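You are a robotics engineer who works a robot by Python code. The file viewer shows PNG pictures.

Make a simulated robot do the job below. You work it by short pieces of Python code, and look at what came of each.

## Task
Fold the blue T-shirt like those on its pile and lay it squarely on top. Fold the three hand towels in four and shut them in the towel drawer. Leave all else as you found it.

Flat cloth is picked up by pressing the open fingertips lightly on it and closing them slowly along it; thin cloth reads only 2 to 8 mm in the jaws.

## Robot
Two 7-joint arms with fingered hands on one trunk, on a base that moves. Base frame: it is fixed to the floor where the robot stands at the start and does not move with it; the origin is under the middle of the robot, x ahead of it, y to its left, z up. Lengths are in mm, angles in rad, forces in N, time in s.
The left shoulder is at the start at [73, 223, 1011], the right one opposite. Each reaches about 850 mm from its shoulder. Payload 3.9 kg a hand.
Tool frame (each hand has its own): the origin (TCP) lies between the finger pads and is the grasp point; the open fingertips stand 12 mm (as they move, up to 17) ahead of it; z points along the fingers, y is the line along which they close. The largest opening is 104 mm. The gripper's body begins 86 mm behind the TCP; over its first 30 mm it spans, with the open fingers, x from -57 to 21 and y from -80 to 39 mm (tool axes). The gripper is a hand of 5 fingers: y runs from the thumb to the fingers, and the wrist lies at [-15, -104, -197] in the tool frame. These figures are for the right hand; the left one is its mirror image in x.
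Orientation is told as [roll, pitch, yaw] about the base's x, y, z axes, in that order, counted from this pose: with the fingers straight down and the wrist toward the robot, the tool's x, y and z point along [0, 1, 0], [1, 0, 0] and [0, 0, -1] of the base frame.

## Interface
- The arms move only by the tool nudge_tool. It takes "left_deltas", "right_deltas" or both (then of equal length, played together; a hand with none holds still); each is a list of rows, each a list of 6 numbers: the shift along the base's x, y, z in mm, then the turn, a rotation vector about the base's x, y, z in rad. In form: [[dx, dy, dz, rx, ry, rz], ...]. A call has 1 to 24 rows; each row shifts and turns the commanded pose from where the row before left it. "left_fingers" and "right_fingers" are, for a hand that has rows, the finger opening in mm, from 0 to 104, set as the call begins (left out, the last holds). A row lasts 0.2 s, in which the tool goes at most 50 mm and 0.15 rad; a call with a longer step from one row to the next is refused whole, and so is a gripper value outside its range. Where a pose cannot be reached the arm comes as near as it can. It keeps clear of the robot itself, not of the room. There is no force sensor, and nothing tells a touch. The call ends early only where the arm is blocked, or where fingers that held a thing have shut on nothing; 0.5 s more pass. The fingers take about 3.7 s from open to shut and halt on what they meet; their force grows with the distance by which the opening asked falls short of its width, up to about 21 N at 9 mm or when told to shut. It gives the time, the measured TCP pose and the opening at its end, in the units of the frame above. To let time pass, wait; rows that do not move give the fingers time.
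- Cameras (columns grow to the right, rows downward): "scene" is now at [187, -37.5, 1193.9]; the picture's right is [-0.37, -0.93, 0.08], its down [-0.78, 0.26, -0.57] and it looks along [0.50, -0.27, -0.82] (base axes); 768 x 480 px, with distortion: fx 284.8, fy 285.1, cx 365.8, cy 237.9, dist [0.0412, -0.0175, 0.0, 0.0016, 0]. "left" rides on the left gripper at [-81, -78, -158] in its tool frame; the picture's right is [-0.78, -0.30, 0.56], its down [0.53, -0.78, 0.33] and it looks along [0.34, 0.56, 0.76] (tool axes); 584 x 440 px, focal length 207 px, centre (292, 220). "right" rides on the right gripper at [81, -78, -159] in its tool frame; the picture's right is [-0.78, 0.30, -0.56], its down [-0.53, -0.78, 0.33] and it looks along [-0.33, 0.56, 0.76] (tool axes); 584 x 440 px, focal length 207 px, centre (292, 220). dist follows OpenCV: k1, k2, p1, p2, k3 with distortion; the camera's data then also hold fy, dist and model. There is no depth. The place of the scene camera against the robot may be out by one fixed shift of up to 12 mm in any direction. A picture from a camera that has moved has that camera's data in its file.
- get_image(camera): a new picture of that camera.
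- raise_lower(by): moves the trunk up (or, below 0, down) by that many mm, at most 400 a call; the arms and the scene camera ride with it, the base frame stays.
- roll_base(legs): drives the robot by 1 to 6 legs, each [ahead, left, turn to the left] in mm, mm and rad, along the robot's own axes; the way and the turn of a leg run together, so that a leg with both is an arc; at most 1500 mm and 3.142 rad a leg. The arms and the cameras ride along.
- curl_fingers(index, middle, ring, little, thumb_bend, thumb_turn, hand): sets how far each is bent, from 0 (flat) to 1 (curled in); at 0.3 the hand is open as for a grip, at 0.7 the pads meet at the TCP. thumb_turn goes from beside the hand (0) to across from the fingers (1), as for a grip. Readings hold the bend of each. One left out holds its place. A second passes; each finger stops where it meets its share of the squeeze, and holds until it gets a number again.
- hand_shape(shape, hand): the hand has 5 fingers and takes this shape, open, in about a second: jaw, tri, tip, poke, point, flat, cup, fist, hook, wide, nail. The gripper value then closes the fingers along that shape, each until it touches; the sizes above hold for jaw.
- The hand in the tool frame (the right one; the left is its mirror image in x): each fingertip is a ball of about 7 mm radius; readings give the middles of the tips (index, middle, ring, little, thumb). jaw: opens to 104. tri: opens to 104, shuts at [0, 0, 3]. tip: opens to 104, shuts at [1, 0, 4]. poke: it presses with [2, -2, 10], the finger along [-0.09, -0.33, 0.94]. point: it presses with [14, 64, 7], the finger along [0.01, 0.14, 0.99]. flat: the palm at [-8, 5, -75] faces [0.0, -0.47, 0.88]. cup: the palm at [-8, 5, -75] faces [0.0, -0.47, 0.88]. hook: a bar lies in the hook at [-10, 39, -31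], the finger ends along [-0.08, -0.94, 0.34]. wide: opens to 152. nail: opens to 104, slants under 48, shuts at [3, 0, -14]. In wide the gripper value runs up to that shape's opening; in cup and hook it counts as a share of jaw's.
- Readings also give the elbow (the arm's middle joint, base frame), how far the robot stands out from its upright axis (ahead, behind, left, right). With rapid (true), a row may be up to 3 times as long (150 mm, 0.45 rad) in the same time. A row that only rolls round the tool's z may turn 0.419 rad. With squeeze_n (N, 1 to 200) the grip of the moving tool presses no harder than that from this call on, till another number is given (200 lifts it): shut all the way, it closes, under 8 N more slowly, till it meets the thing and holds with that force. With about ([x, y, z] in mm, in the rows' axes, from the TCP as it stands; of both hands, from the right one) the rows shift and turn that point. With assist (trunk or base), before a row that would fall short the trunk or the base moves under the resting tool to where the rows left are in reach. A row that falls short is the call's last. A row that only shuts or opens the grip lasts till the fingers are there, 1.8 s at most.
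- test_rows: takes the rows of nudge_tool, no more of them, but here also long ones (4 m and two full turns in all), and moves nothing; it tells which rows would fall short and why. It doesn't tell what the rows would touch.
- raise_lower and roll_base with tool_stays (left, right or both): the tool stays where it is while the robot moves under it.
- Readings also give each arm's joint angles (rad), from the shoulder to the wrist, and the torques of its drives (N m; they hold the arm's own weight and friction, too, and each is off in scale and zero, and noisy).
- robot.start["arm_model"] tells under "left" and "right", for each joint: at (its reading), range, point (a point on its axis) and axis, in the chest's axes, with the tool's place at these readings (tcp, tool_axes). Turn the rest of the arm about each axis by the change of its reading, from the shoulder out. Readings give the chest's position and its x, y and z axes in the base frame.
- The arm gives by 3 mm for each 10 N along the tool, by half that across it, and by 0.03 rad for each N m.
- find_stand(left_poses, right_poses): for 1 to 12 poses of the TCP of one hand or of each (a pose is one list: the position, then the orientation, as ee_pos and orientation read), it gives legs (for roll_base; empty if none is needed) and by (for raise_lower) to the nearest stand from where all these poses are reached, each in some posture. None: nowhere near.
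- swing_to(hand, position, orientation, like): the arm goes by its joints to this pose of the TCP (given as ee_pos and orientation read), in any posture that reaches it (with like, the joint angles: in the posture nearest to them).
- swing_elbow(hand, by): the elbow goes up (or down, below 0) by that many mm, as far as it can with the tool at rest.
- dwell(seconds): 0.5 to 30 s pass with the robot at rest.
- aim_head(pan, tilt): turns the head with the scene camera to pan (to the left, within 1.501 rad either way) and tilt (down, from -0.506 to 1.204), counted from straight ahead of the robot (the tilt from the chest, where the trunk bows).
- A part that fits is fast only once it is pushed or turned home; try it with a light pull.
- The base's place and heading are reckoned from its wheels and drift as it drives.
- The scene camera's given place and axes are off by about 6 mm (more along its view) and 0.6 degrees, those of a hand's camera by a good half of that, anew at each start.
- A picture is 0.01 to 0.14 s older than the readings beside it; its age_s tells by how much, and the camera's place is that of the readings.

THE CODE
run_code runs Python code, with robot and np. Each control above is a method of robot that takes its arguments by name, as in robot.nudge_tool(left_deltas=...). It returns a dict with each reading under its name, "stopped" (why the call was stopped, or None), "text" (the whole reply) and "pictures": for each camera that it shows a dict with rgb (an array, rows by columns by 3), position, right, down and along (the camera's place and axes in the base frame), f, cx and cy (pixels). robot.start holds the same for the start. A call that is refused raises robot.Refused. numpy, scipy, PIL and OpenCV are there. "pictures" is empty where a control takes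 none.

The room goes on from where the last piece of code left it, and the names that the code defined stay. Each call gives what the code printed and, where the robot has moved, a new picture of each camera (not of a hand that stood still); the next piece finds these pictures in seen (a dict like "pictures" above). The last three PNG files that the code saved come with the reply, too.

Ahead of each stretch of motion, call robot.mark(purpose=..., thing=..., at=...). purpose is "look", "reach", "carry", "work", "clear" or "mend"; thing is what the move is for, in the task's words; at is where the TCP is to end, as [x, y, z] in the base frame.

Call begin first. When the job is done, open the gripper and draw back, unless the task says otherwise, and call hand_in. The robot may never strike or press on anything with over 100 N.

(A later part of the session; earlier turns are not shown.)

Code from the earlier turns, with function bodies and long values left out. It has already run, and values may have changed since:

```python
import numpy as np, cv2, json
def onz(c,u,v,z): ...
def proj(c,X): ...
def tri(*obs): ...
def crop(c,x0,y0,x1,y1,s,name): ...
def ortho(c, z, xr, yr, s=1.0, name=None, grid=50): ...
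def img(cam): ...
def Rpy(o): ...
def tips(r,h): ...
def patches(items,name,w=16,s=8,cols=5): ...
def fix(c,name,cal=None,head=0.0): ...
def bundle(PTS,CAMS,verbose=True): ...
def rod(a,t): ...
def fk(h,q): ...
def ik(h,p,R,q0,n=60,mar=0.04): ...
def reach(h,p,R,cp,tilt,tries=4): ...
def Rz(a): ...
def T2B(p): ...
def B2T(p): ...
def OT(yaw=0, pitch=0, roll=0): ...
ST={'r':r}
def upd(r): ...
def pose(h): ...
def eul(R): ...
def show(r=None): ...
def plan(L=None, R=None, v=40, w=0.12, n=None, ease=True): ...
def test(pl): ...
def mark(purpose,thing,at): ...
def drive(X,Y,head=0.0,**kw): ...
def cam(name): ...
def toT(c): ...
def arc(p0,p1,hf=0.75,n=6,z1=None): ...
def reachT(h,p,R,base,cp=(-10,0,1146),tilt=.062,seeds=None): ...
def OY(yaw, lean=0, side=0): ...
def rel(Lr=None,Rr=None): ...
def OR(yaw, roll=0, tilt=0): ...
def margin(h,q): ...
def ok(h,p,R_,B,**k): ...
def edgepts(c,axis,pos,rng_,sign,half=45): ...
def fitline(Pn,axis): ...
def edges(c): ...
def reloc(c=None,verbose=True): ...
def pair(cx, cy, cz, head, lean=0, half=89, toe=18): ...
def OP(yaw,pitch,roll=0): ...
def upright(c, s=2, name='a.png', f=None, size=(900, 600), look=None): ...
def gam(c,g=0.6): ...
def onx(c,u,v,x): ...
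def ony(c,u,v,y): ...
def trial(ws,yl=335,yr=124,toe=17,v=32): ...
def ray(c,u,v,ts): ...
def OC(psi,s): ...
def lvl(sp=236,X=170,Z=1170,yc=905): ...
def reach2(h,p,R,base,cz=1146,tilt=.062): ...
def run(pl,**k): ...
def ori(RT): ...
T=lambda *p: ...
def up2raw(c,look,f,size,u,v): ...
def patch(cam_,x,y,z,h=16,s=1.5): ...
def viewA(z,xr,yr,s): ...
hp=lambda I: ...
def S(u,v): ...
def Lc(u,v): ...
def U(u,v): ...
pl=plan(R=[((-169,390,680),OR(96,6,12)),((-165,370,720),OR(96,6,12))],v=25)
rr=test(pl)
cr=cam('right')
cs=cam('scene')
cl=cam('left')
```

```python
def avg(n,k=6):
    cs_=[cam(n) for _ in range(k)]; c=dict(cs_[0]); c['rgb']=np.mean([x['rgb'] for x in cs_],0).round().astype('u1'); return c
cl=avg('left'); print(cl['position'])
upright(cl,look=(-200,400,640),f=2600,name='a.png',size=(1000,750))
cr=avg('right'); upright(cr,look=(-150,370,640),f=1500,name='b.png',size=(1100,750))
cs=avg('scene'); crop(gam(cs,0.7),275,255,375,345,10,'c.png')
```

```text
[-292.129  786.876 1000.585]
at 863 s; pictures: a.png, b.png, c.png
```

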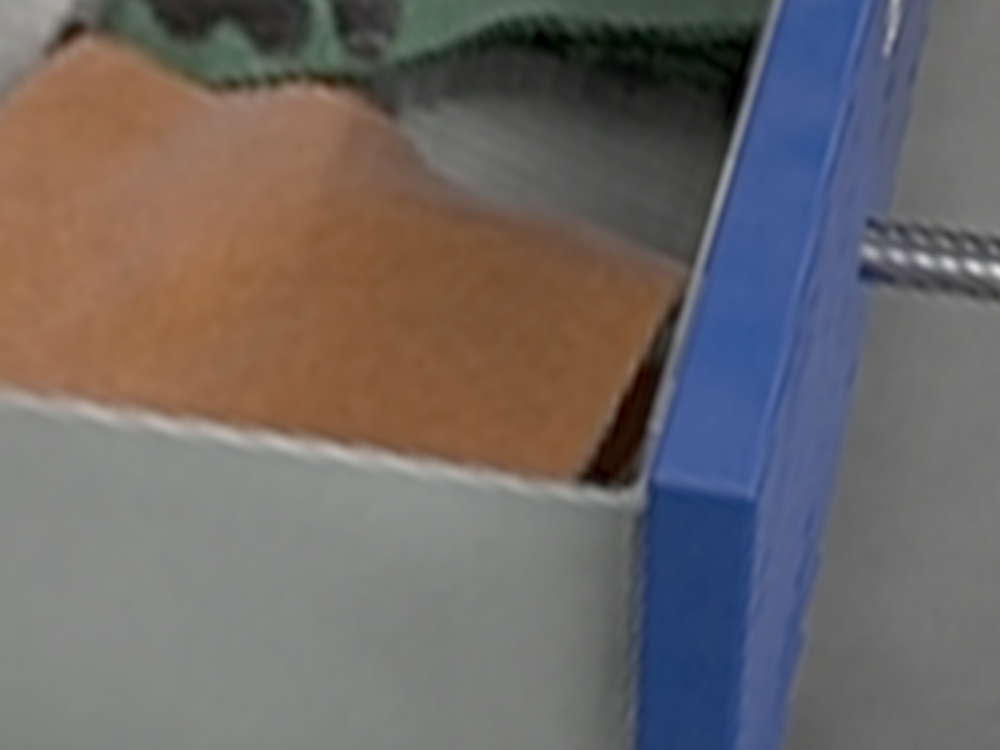

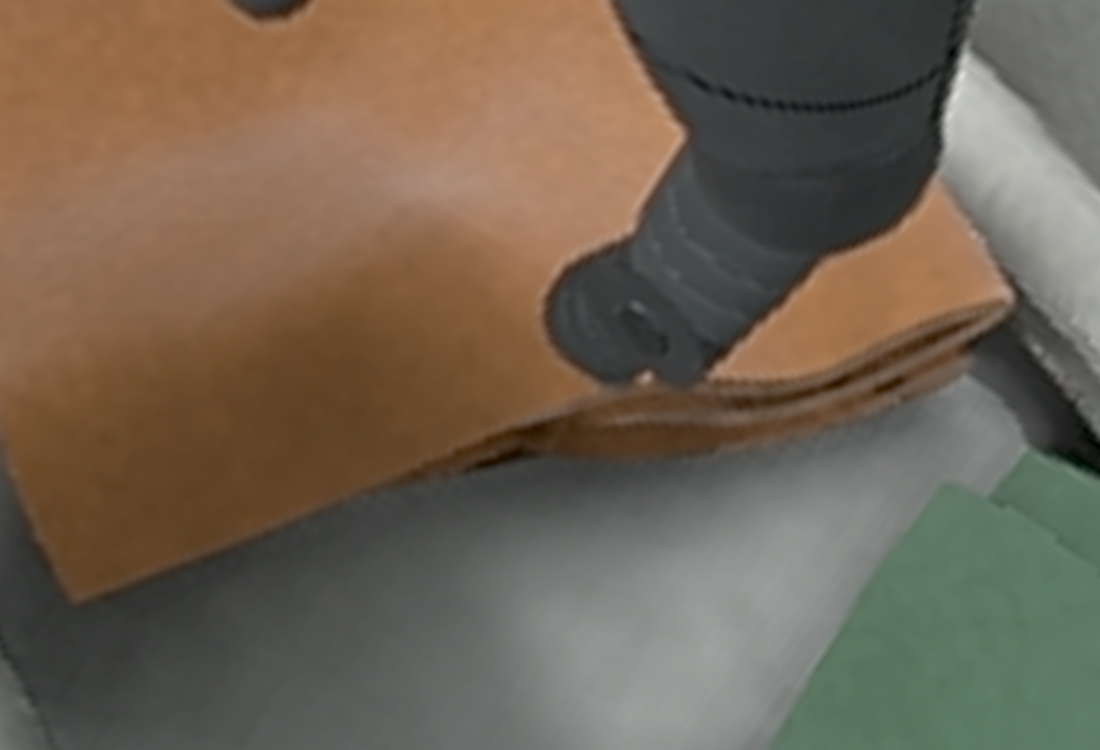

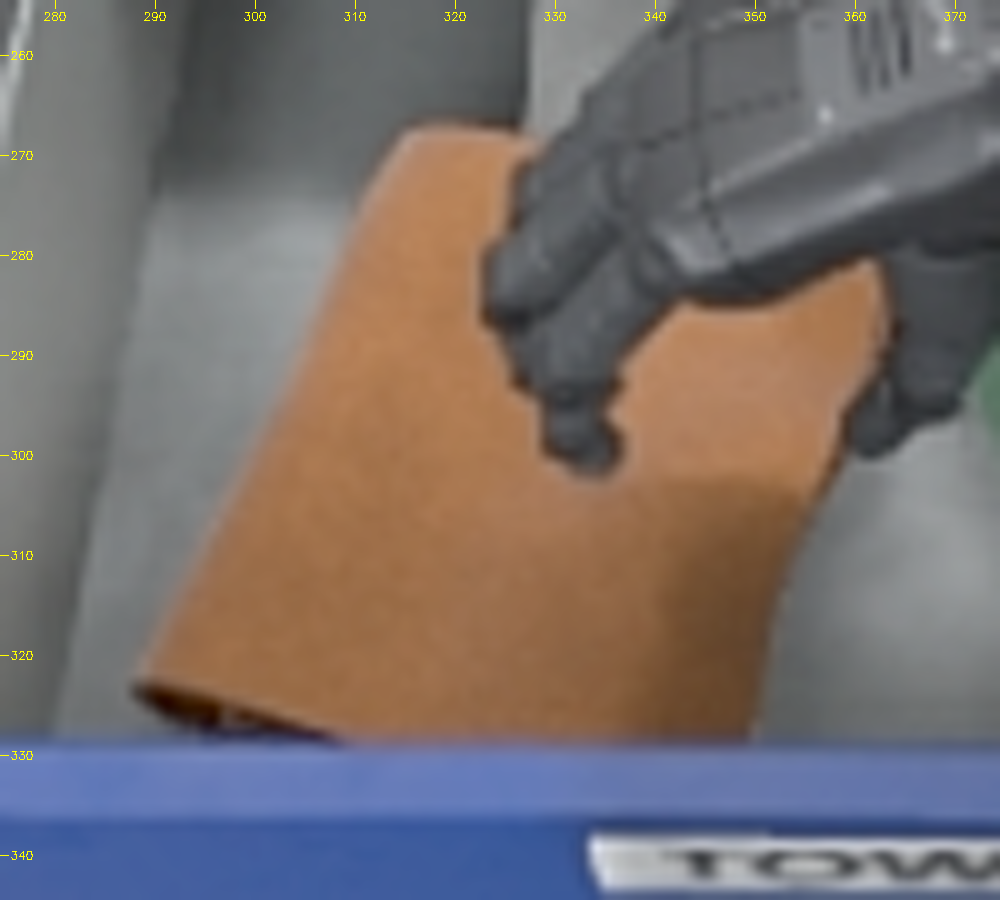

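```python
def U(u,v): return up2raw(cr,(-150,370,640),1500,(1100,750),u,v)
def Lc(u,v): return up2raw(cl,(-200,400,640),2600,(1000,750),u,v)
def S(u,v): return (cs,275+u/10,255+v/10)
print('apex',tri(U(420,205),S(640,480)),tri(U(420,205),S(640,480),Lc(350,130)))
print('hem kink',tri(U(600,392),S(812,497)),tri(U(600,392),Lc(350,85)))
print('closed corner',tri(U(1012,298),Lc(90,35)))
print('open corner',onz(*U(78,603),632),onz(*U(78,603),640))
print('crease front', onz(*S(135,688),645), 'inner crease',onz(*S(222,715),635))
ortho(cs,640,(-280,130),(80,560),2,'a.png')
ortho(cr,640,(-280,0),(280,560),3,'b.png')
```

```text
apex (array([-159.7,  395.9,  666.4]), [0.9, 0.9]) (array([-166.2,  388.4,  684.9]), [4.7, 6.0, 3.0])
hem kink (array([-154.5,  354.3,  653.9]), [4.8, 4.8]) (array([-154.7,  348.6,  669.6]), [0.2, 0.2])
closed corner (array([-86.3, 330.5, 660.5]), [1.3, 1.3])
open corner [-237.524  379.758  632.   ] [-237.044  375.564  640.   ]
crease front [-205.531  516.854  645.   ] inner crease [-208.664  497.214  635.   ]
at 863 s; pictures: a.png, b.png
```

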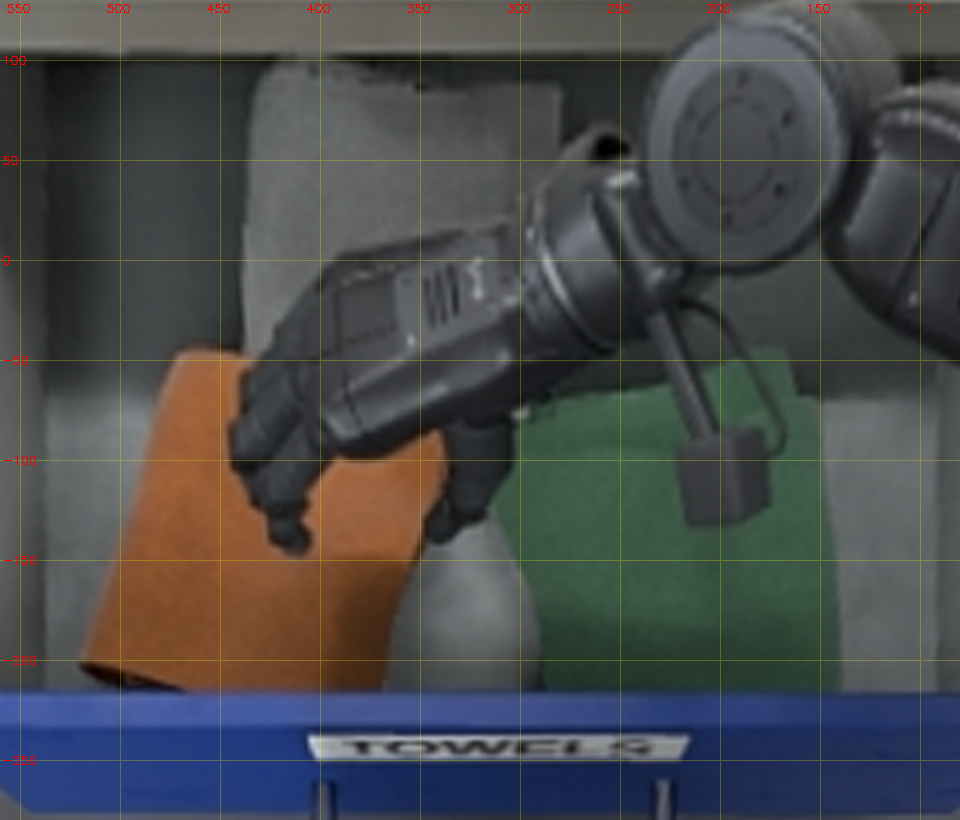

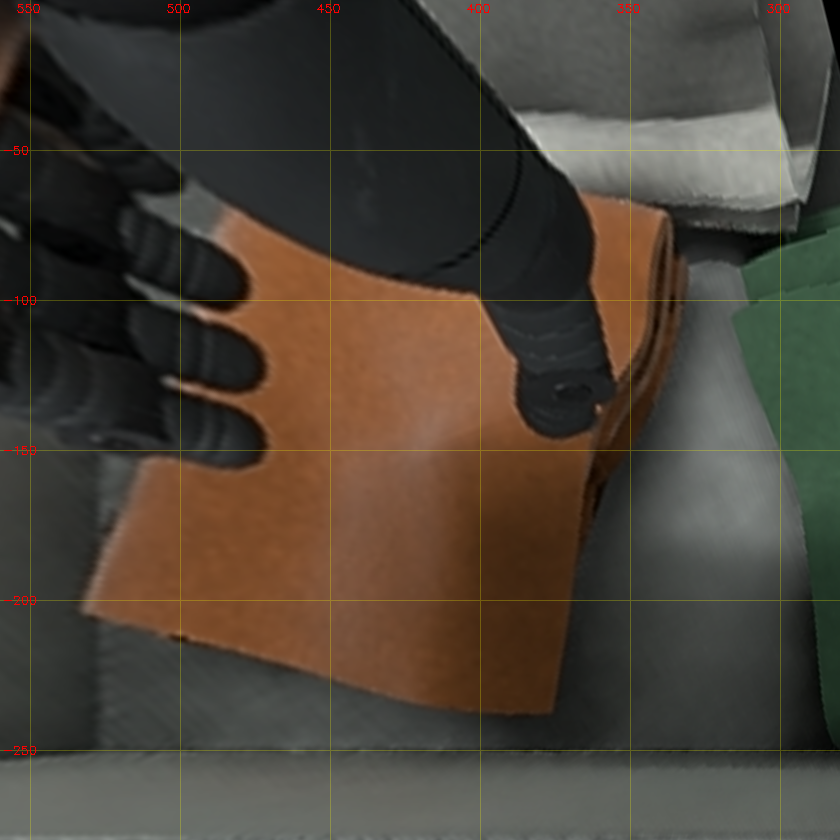

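```python
mark('work','orange towel',(-200,366,653))
Rr=OR(96,6,5)
pl=plan(R=[((-194,381,690),Rr),((-197,380,668),Rr),((-198,374,656),Rr),((-200,364,652),Rr)],v=14)
rr=test(pl); assert 'every row' in rr['text'], rr['text']
run(pl)
print(B2T(tips(ST['r'],'right')[0]),B2T(tips(ST['r'],'right')[2]))
cr=cam('right'); upright(cr,look=(-170,400,640),f=750,name='a.png',size=(1000,750)); print(cr['position'])
cl=avg('left',3); upright(cl,look=(-180,400,640),f=1800,name='b.png',size=(1000,750))
```

```text
N 8 every row is in reach
right fingertips at the last pose, as now bent (base frame): [[362.0, -133.0, 651.0], [379.0, -129.0, 649.0], [395.0, -123.0, 651.0], [410.0, -120.0, 662.0], [384.0, -193.0, 646.0]]
t 865.2 stopped None
left [-150.3  722.3  889.9] [ 0.   -0.44 -0.97] w 38.4 q [0.955, 1.66, -1.335, 1.71, 2.876, -0.805, -1.74] el [-513.  872. 1155.] tq [4.07, 9.99, 7.88, 0.2, 0.89, -0.43, -0.17]
right [-199.4  364.9  653.6] [ 0.11 -0.09  1.66] w 50.1 q [0.82, 0.386, -1.415, 1.468, 1.454, -0.822, -0.833] el [-295.   -7.  922.] tq [11.61, 0.39, 4.22, 3.07, 0.2, -0.03, -0.07]
base [-538.  322.    0.] -0.003 chest [-550.  323. 1147.] tilt 0.061 [-263.0, 129.0]
[-209.023  396.082  652.535] [-175.817  400.853  652.804]
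[-257.516  270.035  811.821]
at 865 s; pictures: scene, right, a.png, b.png
```

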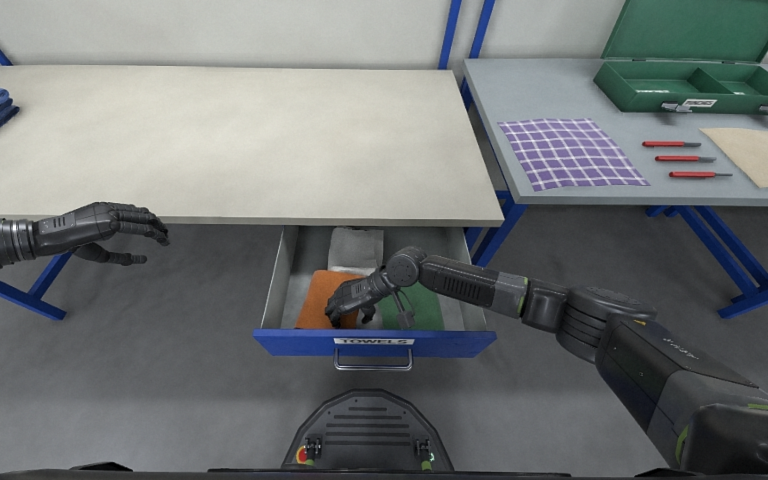

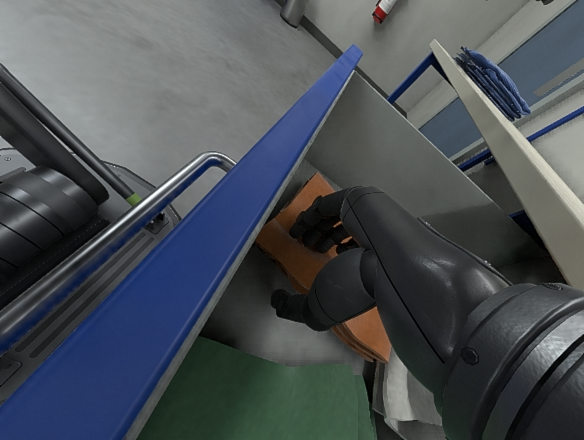

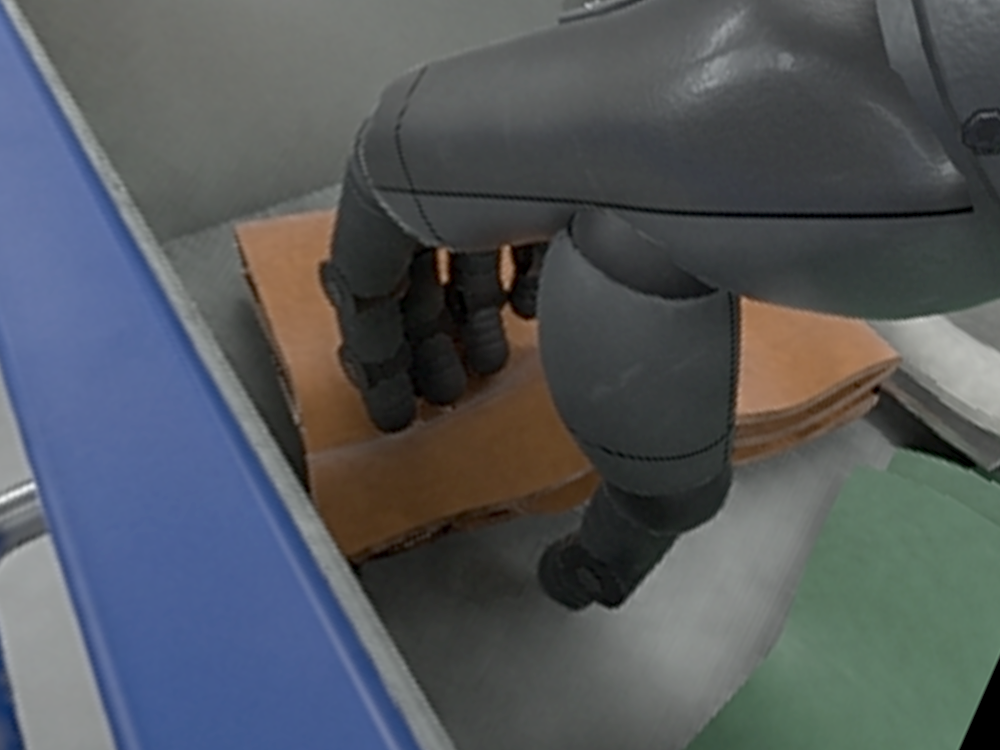

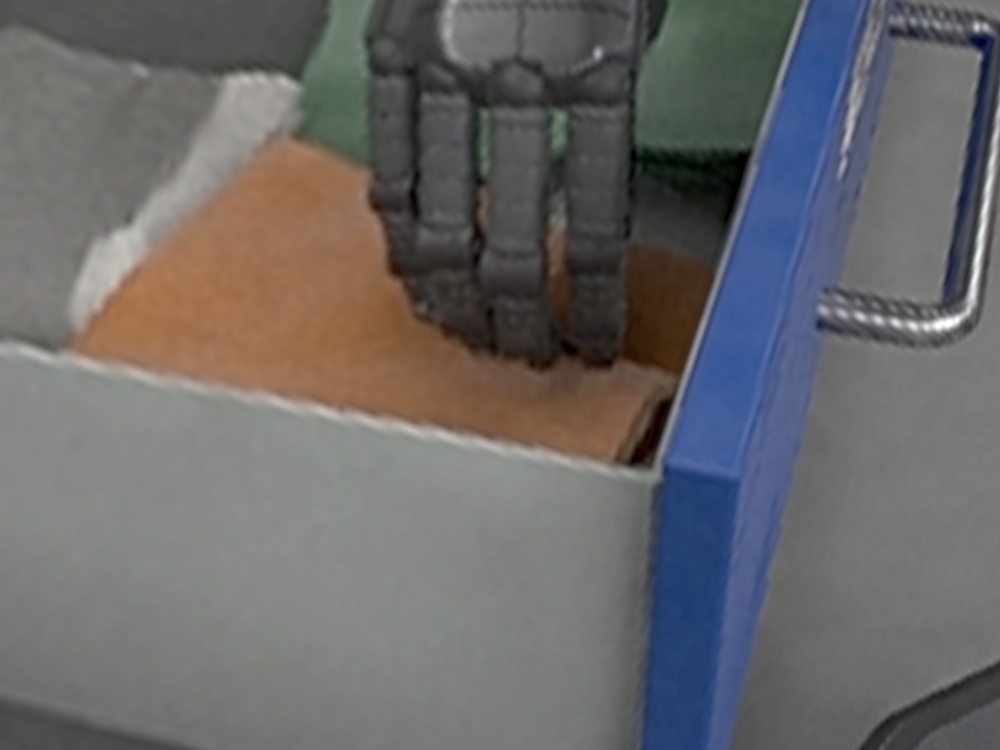

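```python
mark('clear','orange towel',(-175,300,770))
pl=plan(R=[((-197,364,685),Rr),((-185,340,735),OR(94,6,8)),((-175,300,770),OR(92,6,10))],v=30)
rr=test(pl); assert 'every row' in rr['text'], rr['text']
run(pl)
cr=avg('right'); upright(cr,look=(-160,400,640),f=1100,name='a.png',size=(1000,750)); print(cr['position'])
cl=avg('left',3); upright(cl,look=(-160,340,640),f=1500,name='b.png',size=(1000,750))
cs=avg('scene'); ortho(gam(cs,.8),640,(-280,130),(80,560),2,'c.png')
```

```text
N 6 every row is in reach
right fingertips at the last pose, as now bent (base frame): [[399.0, -191.0, 770.0], [415.0, -188.0, 769.0], [431.0, -186.0, 771.0], [447.0, -183.0, 781.0], [416.0, -254.0, 759.0]]
t 866.9 stopped None
left [-150.2  722.   889.8] [ 0.   -0.44 -0.97] w 38.4 q [0.955, 1.66, -1.337, 1.707, 2.878, -0.806, -1.742] el [-513.  872. 1155.] tq [4.31, 9.34, 8.0, 0.31, 0.84, -0.45, -0.11]
right [-175.7  298.7  768. ] [ 0.11 -0.17  1.59] w 49.9 q [0.915, 0.661, -1.278, 1.772, 1.611, -0.904, -0.757] el [-305.  -89.  972.] tq [13.26, 0.99, 6.54, 4.01, 0.64, 0.47, 0.02]
base [-538.  322.    0.] -0.003 chest [-550.  323. 1147.] tilt 0.061 [-263.0, 129.0]
[-240.584  195.434  918.287]
at 867 s; pictures: scene, right, a.png, b.png, c.png
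```

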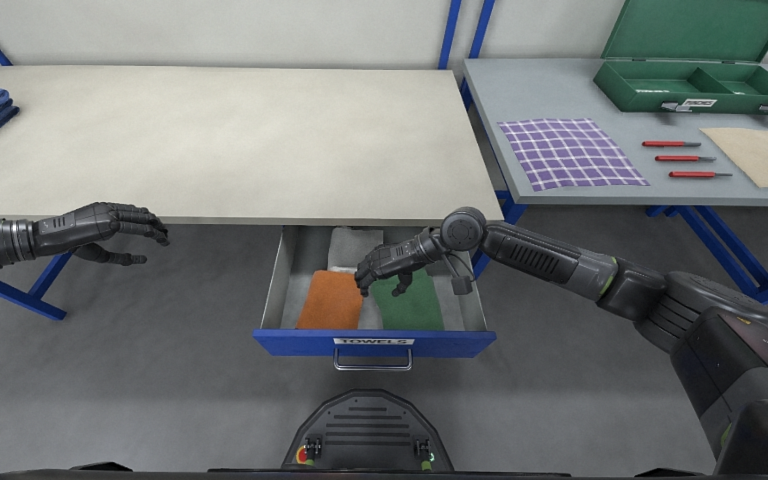

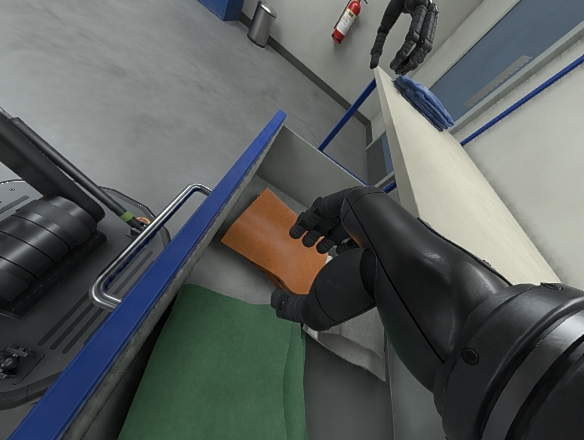

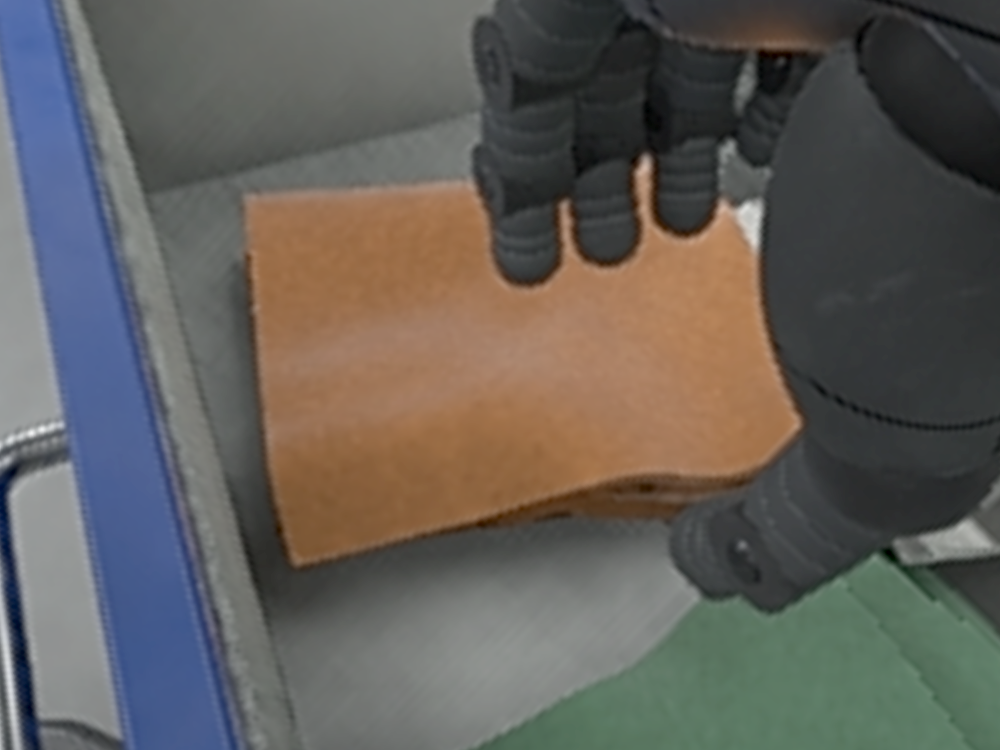

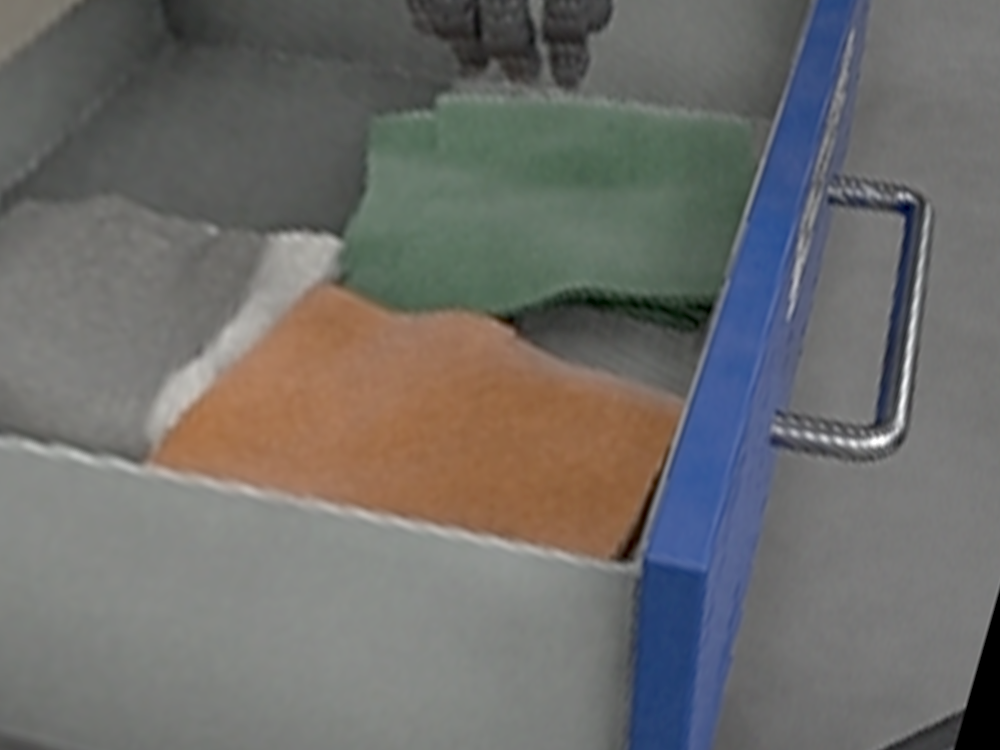

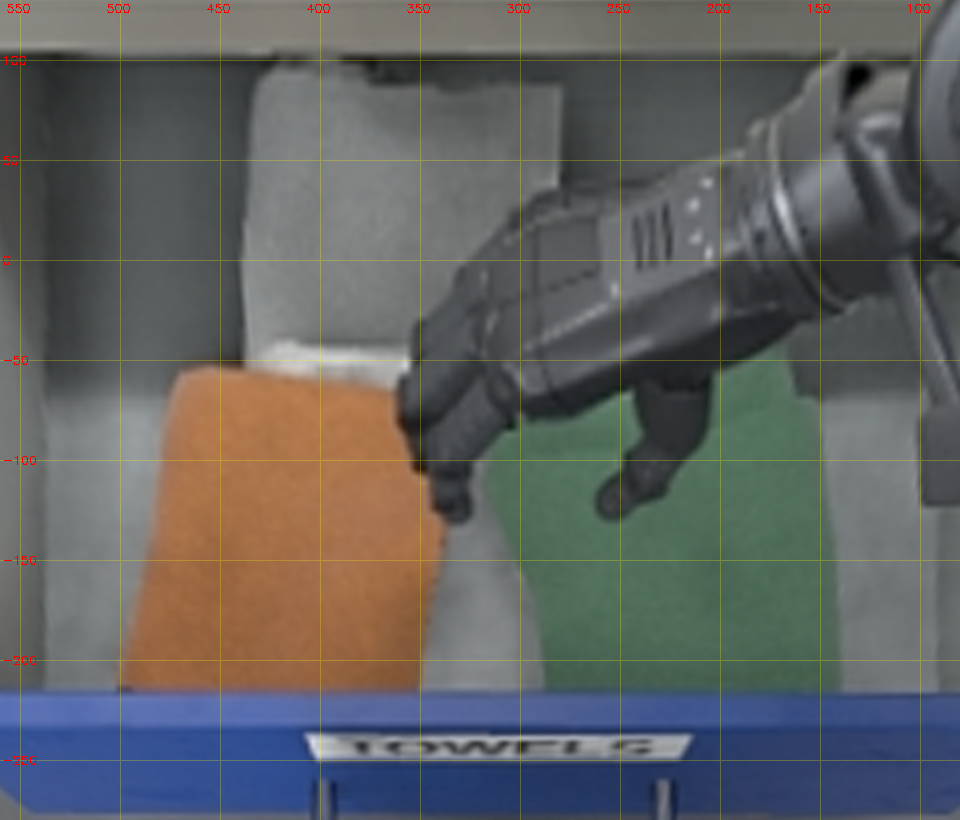

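```python
ortho(gam(cr,.6),635,(-280,120),(80,560),2.2,'a.png')
upright(cr,look=(-100,240,635),f=700,name='b.png',size=(1000,750))
```

```text
at 867 s; pictures: a.png, b.png
```

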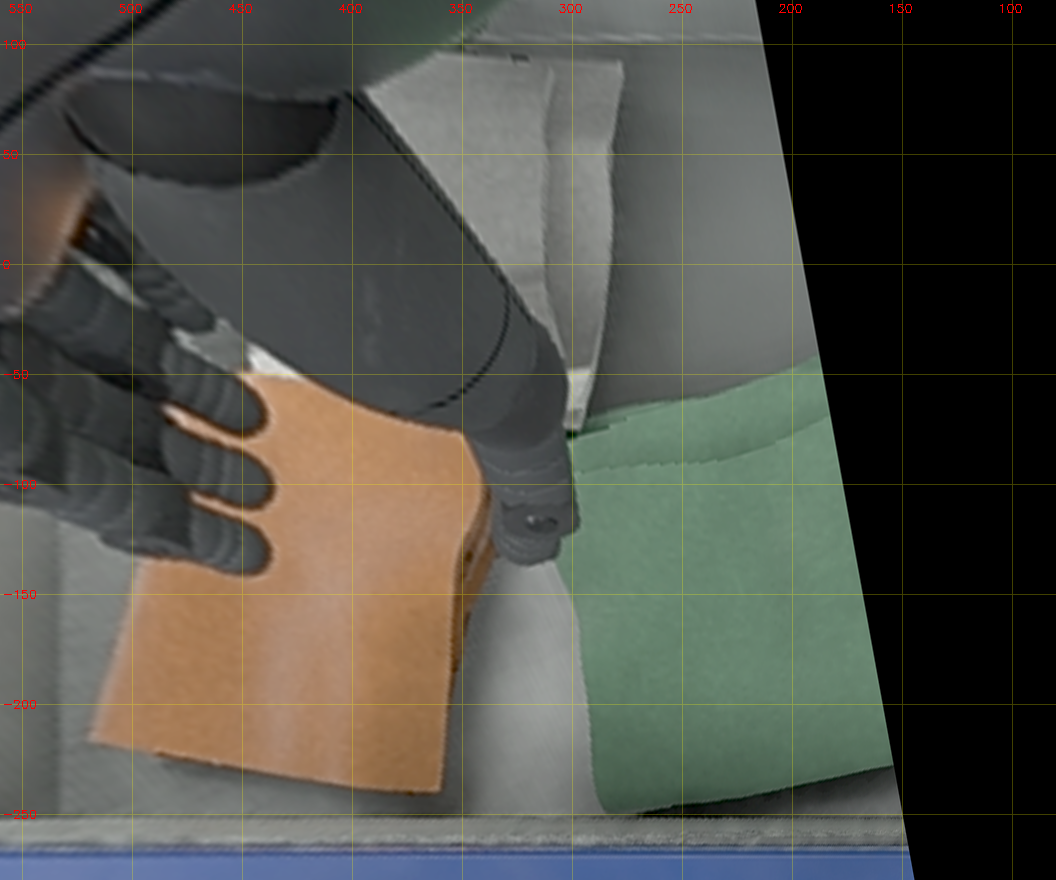

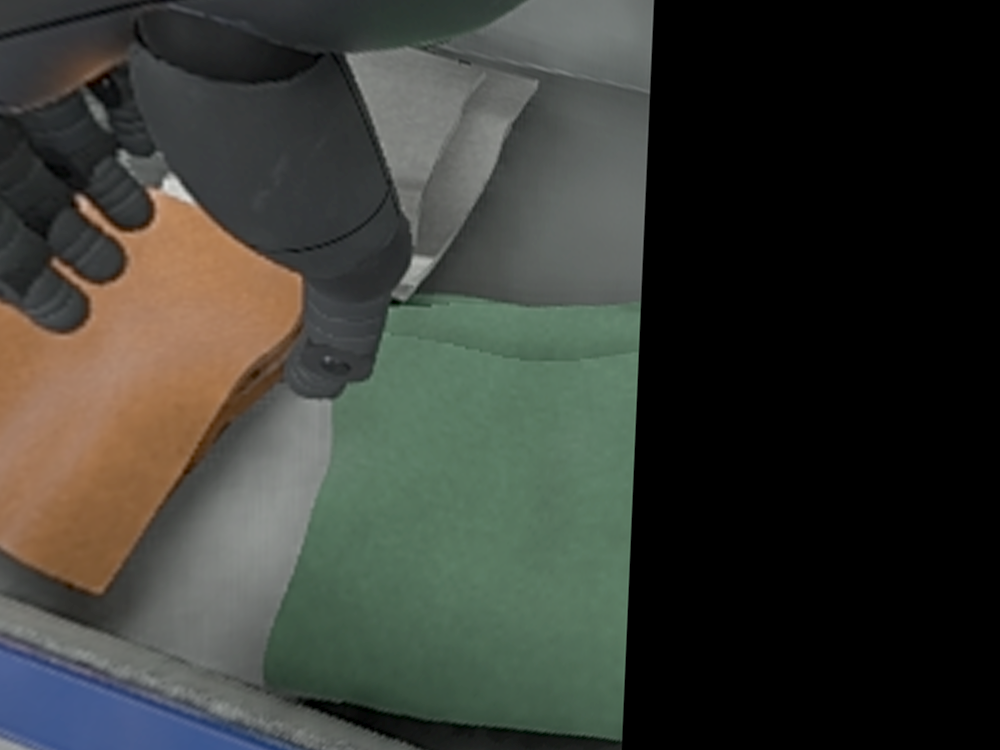

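```python
mark('reach','towel drawer',(-345,200,830))
pl=plan(R=[((-182,270,815),OP(78,18)),((-195,200,830),OP(45,40))],v=35)
rr=test(pl); print(rr['text']); assert 'every row' in rr['text']
run(pl,rf=6)
cr=avg('right',3); upright(cr,look=(-130,260,635),f=600,name='a.png',size=(1000,750))
cs=avg('scene',3); ortho(gam(cs,.8),640,(-280,130),(80,560),2,'c.png')
```

```text
N 10 every row is in reach
right fingertips at the last pose, as now bent (base frame): [[418.0, -298.0, 848.0], [432.0, -308.0, 848.0], [443.0, -319.0, 851.0], [452.0, -333.0, 862.0], [393.0, -342.0, 807.0]]
every row is in reach
right fingertips at the last pose, as now bent (base frame): [[418.0, -298.0, 848.0], [432.0, -308.0, 848.0], [443.0, -319.0, 851.0], [452.0, -333.0, 862.0], [393.0, -342.0, 807.0]]
t 870.0 stopped None
left [-151.1  722.1  890.3] [ 0.   -0.44 -0.97] w 38.4 q [0.955, 1.66, -1.337, 1.705, 2.878, -0.806, -1.744] el [-513.  872. 1155.] tq [3.8, 9.78, 7.92, 0.74, 0.91, -0.38, -0.21]
right [-194.9  200.7  830.4] [-0.   -0.7   0.79] w 6.1 q [-0.204, 0.965, -0.447, 2.283, 0.504, -0.145, 0.143] el [-546. -166.  954.] tq [3.92, 5.96, 3.83, 5.83, -0.03, 1.05, -0.01]
base [-538.  322.    0.] -0.003 chest [-551.  322. 1147.] tilt 0.06 [-263.0, 129.0]
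at 870 s; pictures: scene, right, a.png, c.png
```

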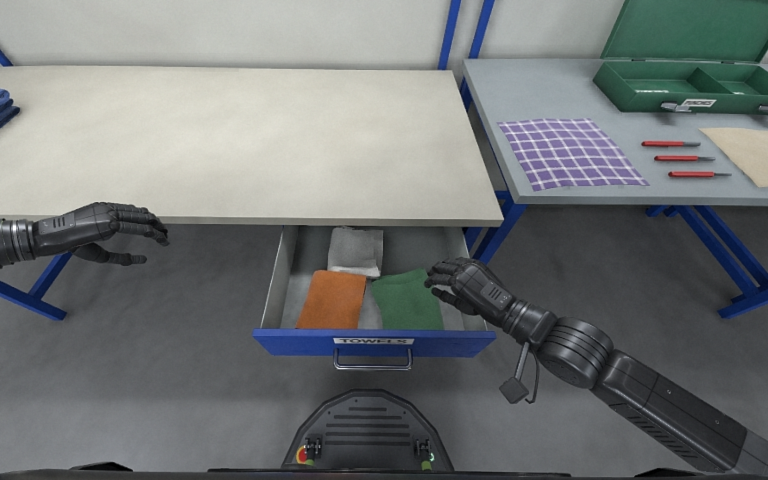

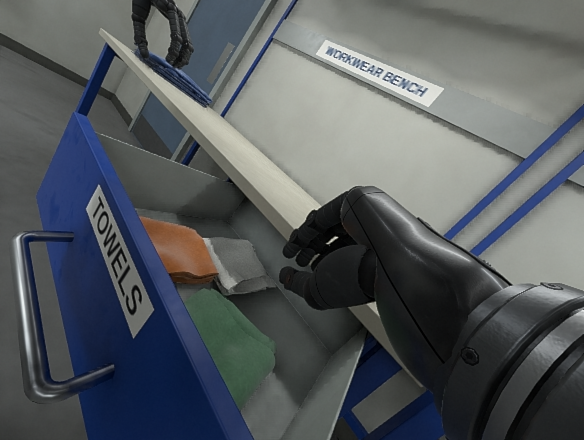

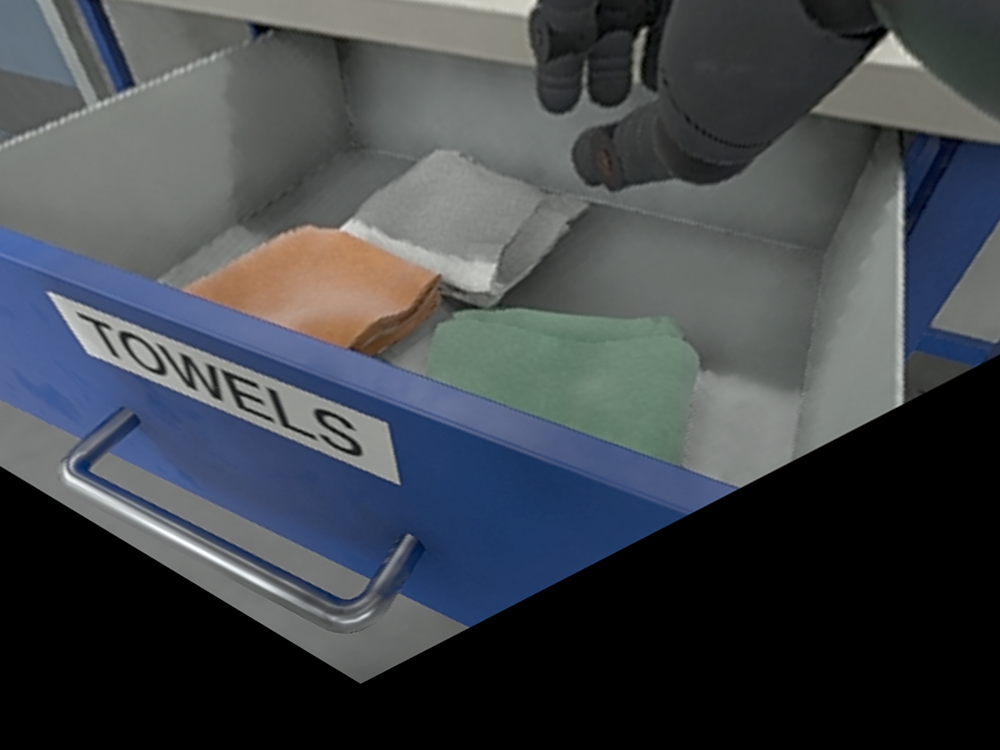

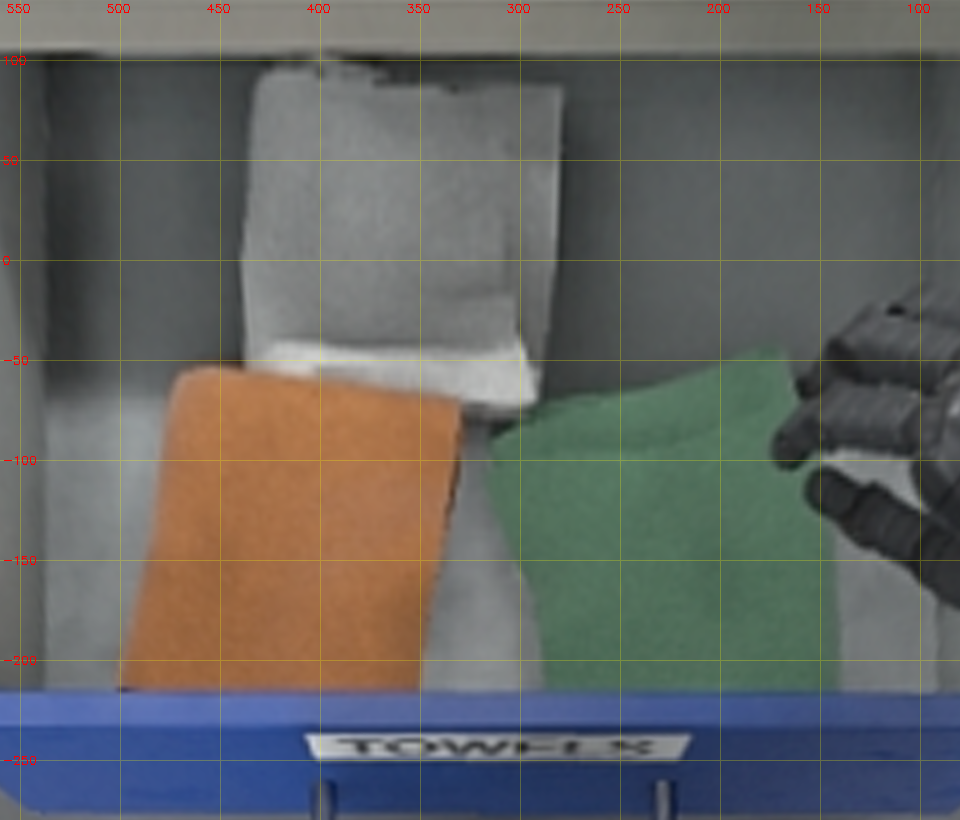

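```python
cr=avg('right',10); upright(cr,look=(-90,190,635),f=2200,name='a.png',size=(1000,750)); print(cr['position'])
cl=avg('left',10); upright(cl,look=(-110,200,635),f=3000,name='b.png',size=(1000,750))
cs=avg('scene',10); crop(gam(cs,.6),365,255,465,340,10,'c.png')
```

```text
[-366.646  148.072  901.584]
at 870 s; pictures: a.png, b.png, c.png
```

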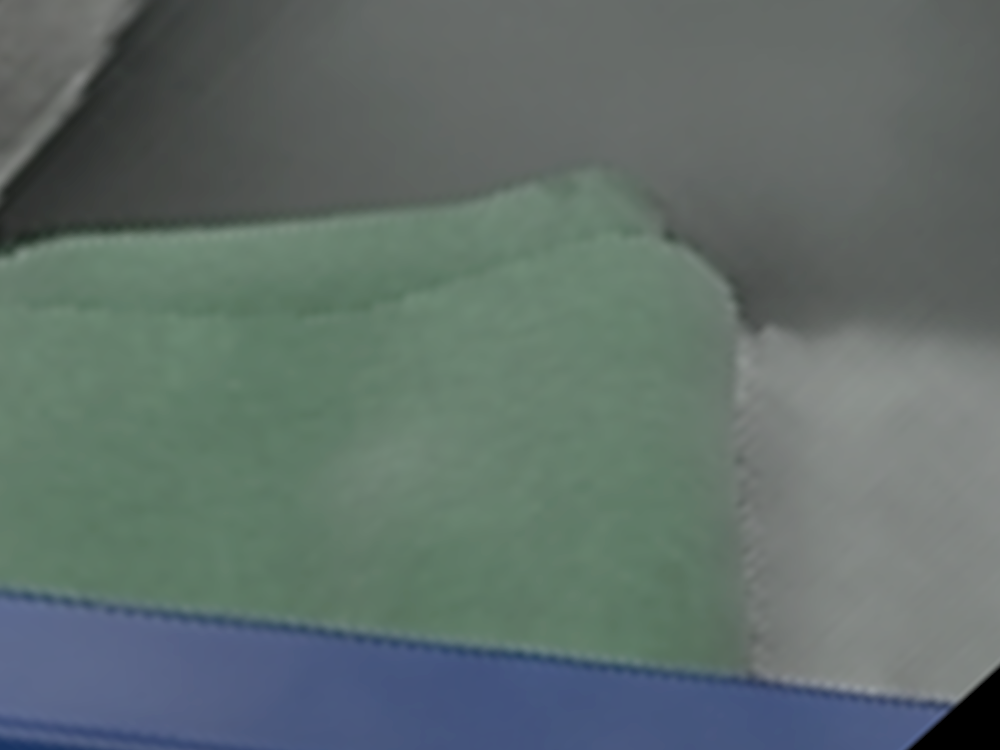

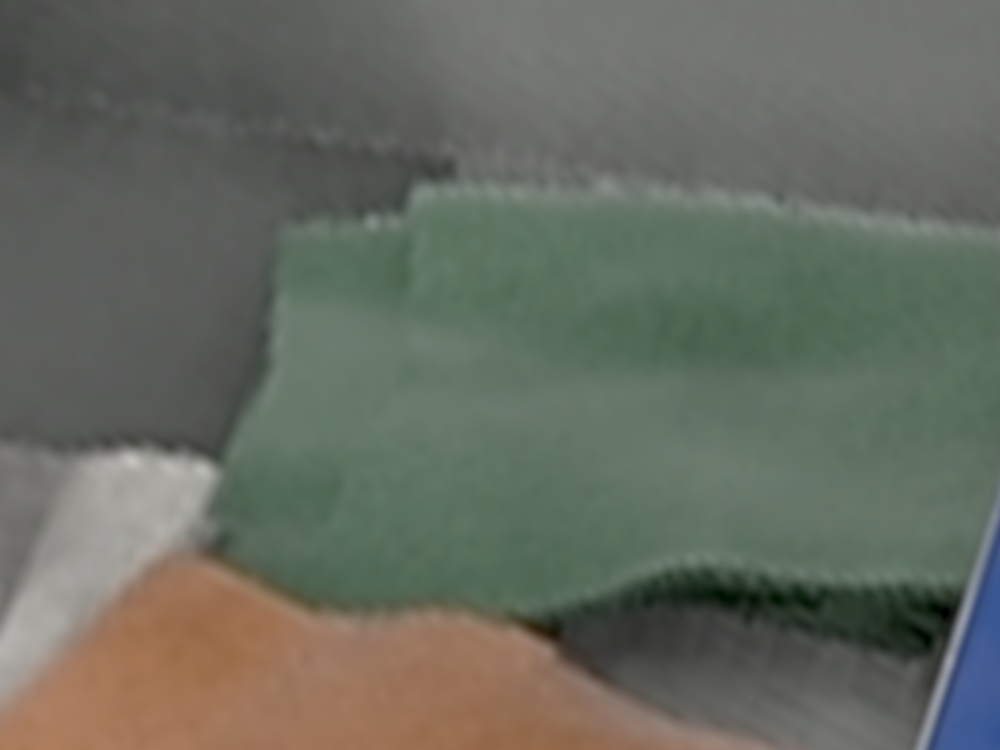

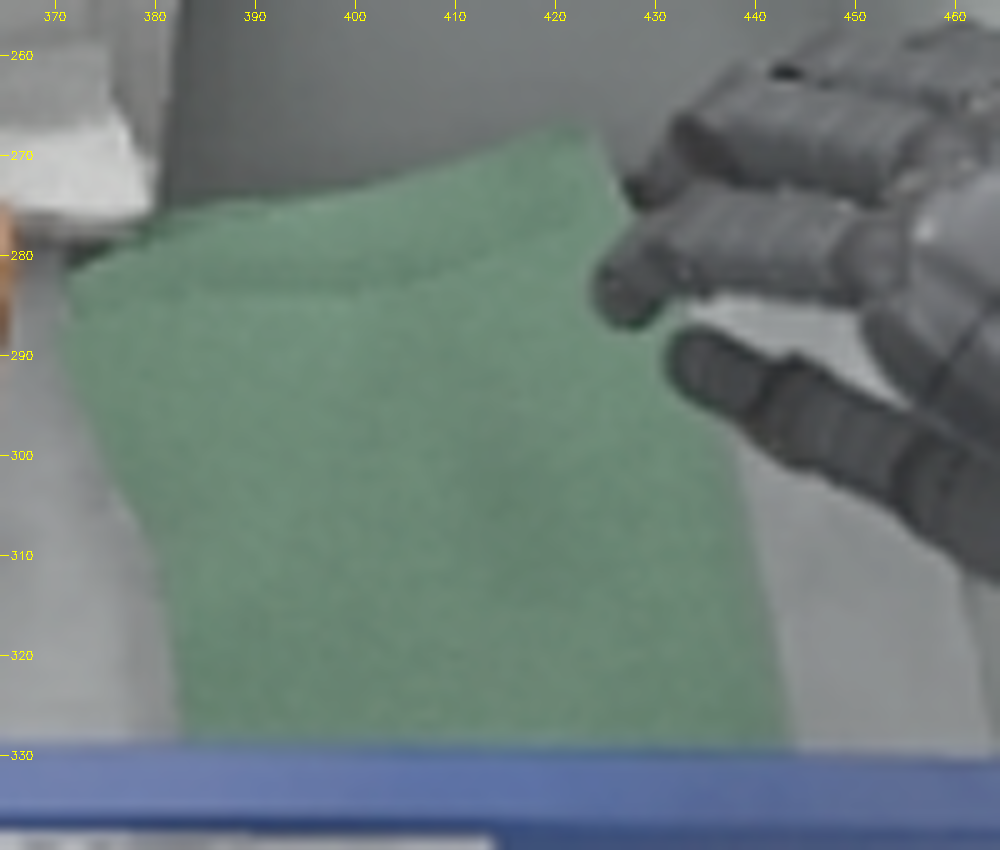

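```python
r=upd(robot.roll_base(legs=[[-150.,0.,0.]])); show()
c=reloc(); show()
ortho(c,762,(-400,100),(0,620),1.6,'a.png')
```

```text
t 871.9 stopped None
left [-306.5  723.1  890.8] [ 0.   -0.44 -0.96] w 38.4 q [0.955, 1.66, -1.337, 1.707, 2.88, -0.806, -1.744] el [-668.  873. 1156.] tq [3.96, 9.21, 7.77, 0.31, 0.9, -0.38, -0.19]
right [-349.1  201.3  830.6] [-0.01 -0.7   0.79] w 6.1 q [-0.204, 0.965, -0.447, 2.283, 0.504, -0.145, 0.143] el [-699. -166.  954.] tq [3.83, 5.69, 3.89, 5.67, 0.05, 1.08, 0.06]
base [-694.  324.    0.] -0.003 chest [-706.  322. 1147.] tilt 0.059 [-263.0, 129.0]
edges (array([ 0.002, -3.683]), 127, (np.float64(20.0), np.float64(1280.0))) None (array([0.001, 1.545]), 122, (np.float64(10.0), np.float64(736.0)))
shift [-3.7  0.7  0. ] -0.0023
t 871.9 stopped None
left [-304.4  721.8  890.8] [ 0.   -0.44 -0.96] w 38.4 q [0.955, 1.66, -1.337, 1.707, 2.88, -0.806, -1.744] el [-666.  871. 1156.] tq [3.96, 9.21, 7.77, 0.31, 0.9, -0.38, -0.19]
right [-345.9  199.8  830.6] [-0.01 -0.7   0.8 ] w 6.1 q [-0.204, 0.965, -0.447, 2.283, 0.504, -0.145, 0.143] el [-695. -168.  954.] tq [3.83, 5.69, 3.89, 5.67, 0.05, 1.08, 0.06]
base [-691.  322.    0.] -0.0 chest [-703.  320. 1148.] tilt 0.059 [-263.0, 129.0]
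at 872 s; pictures: scene, right, left, a.png
```

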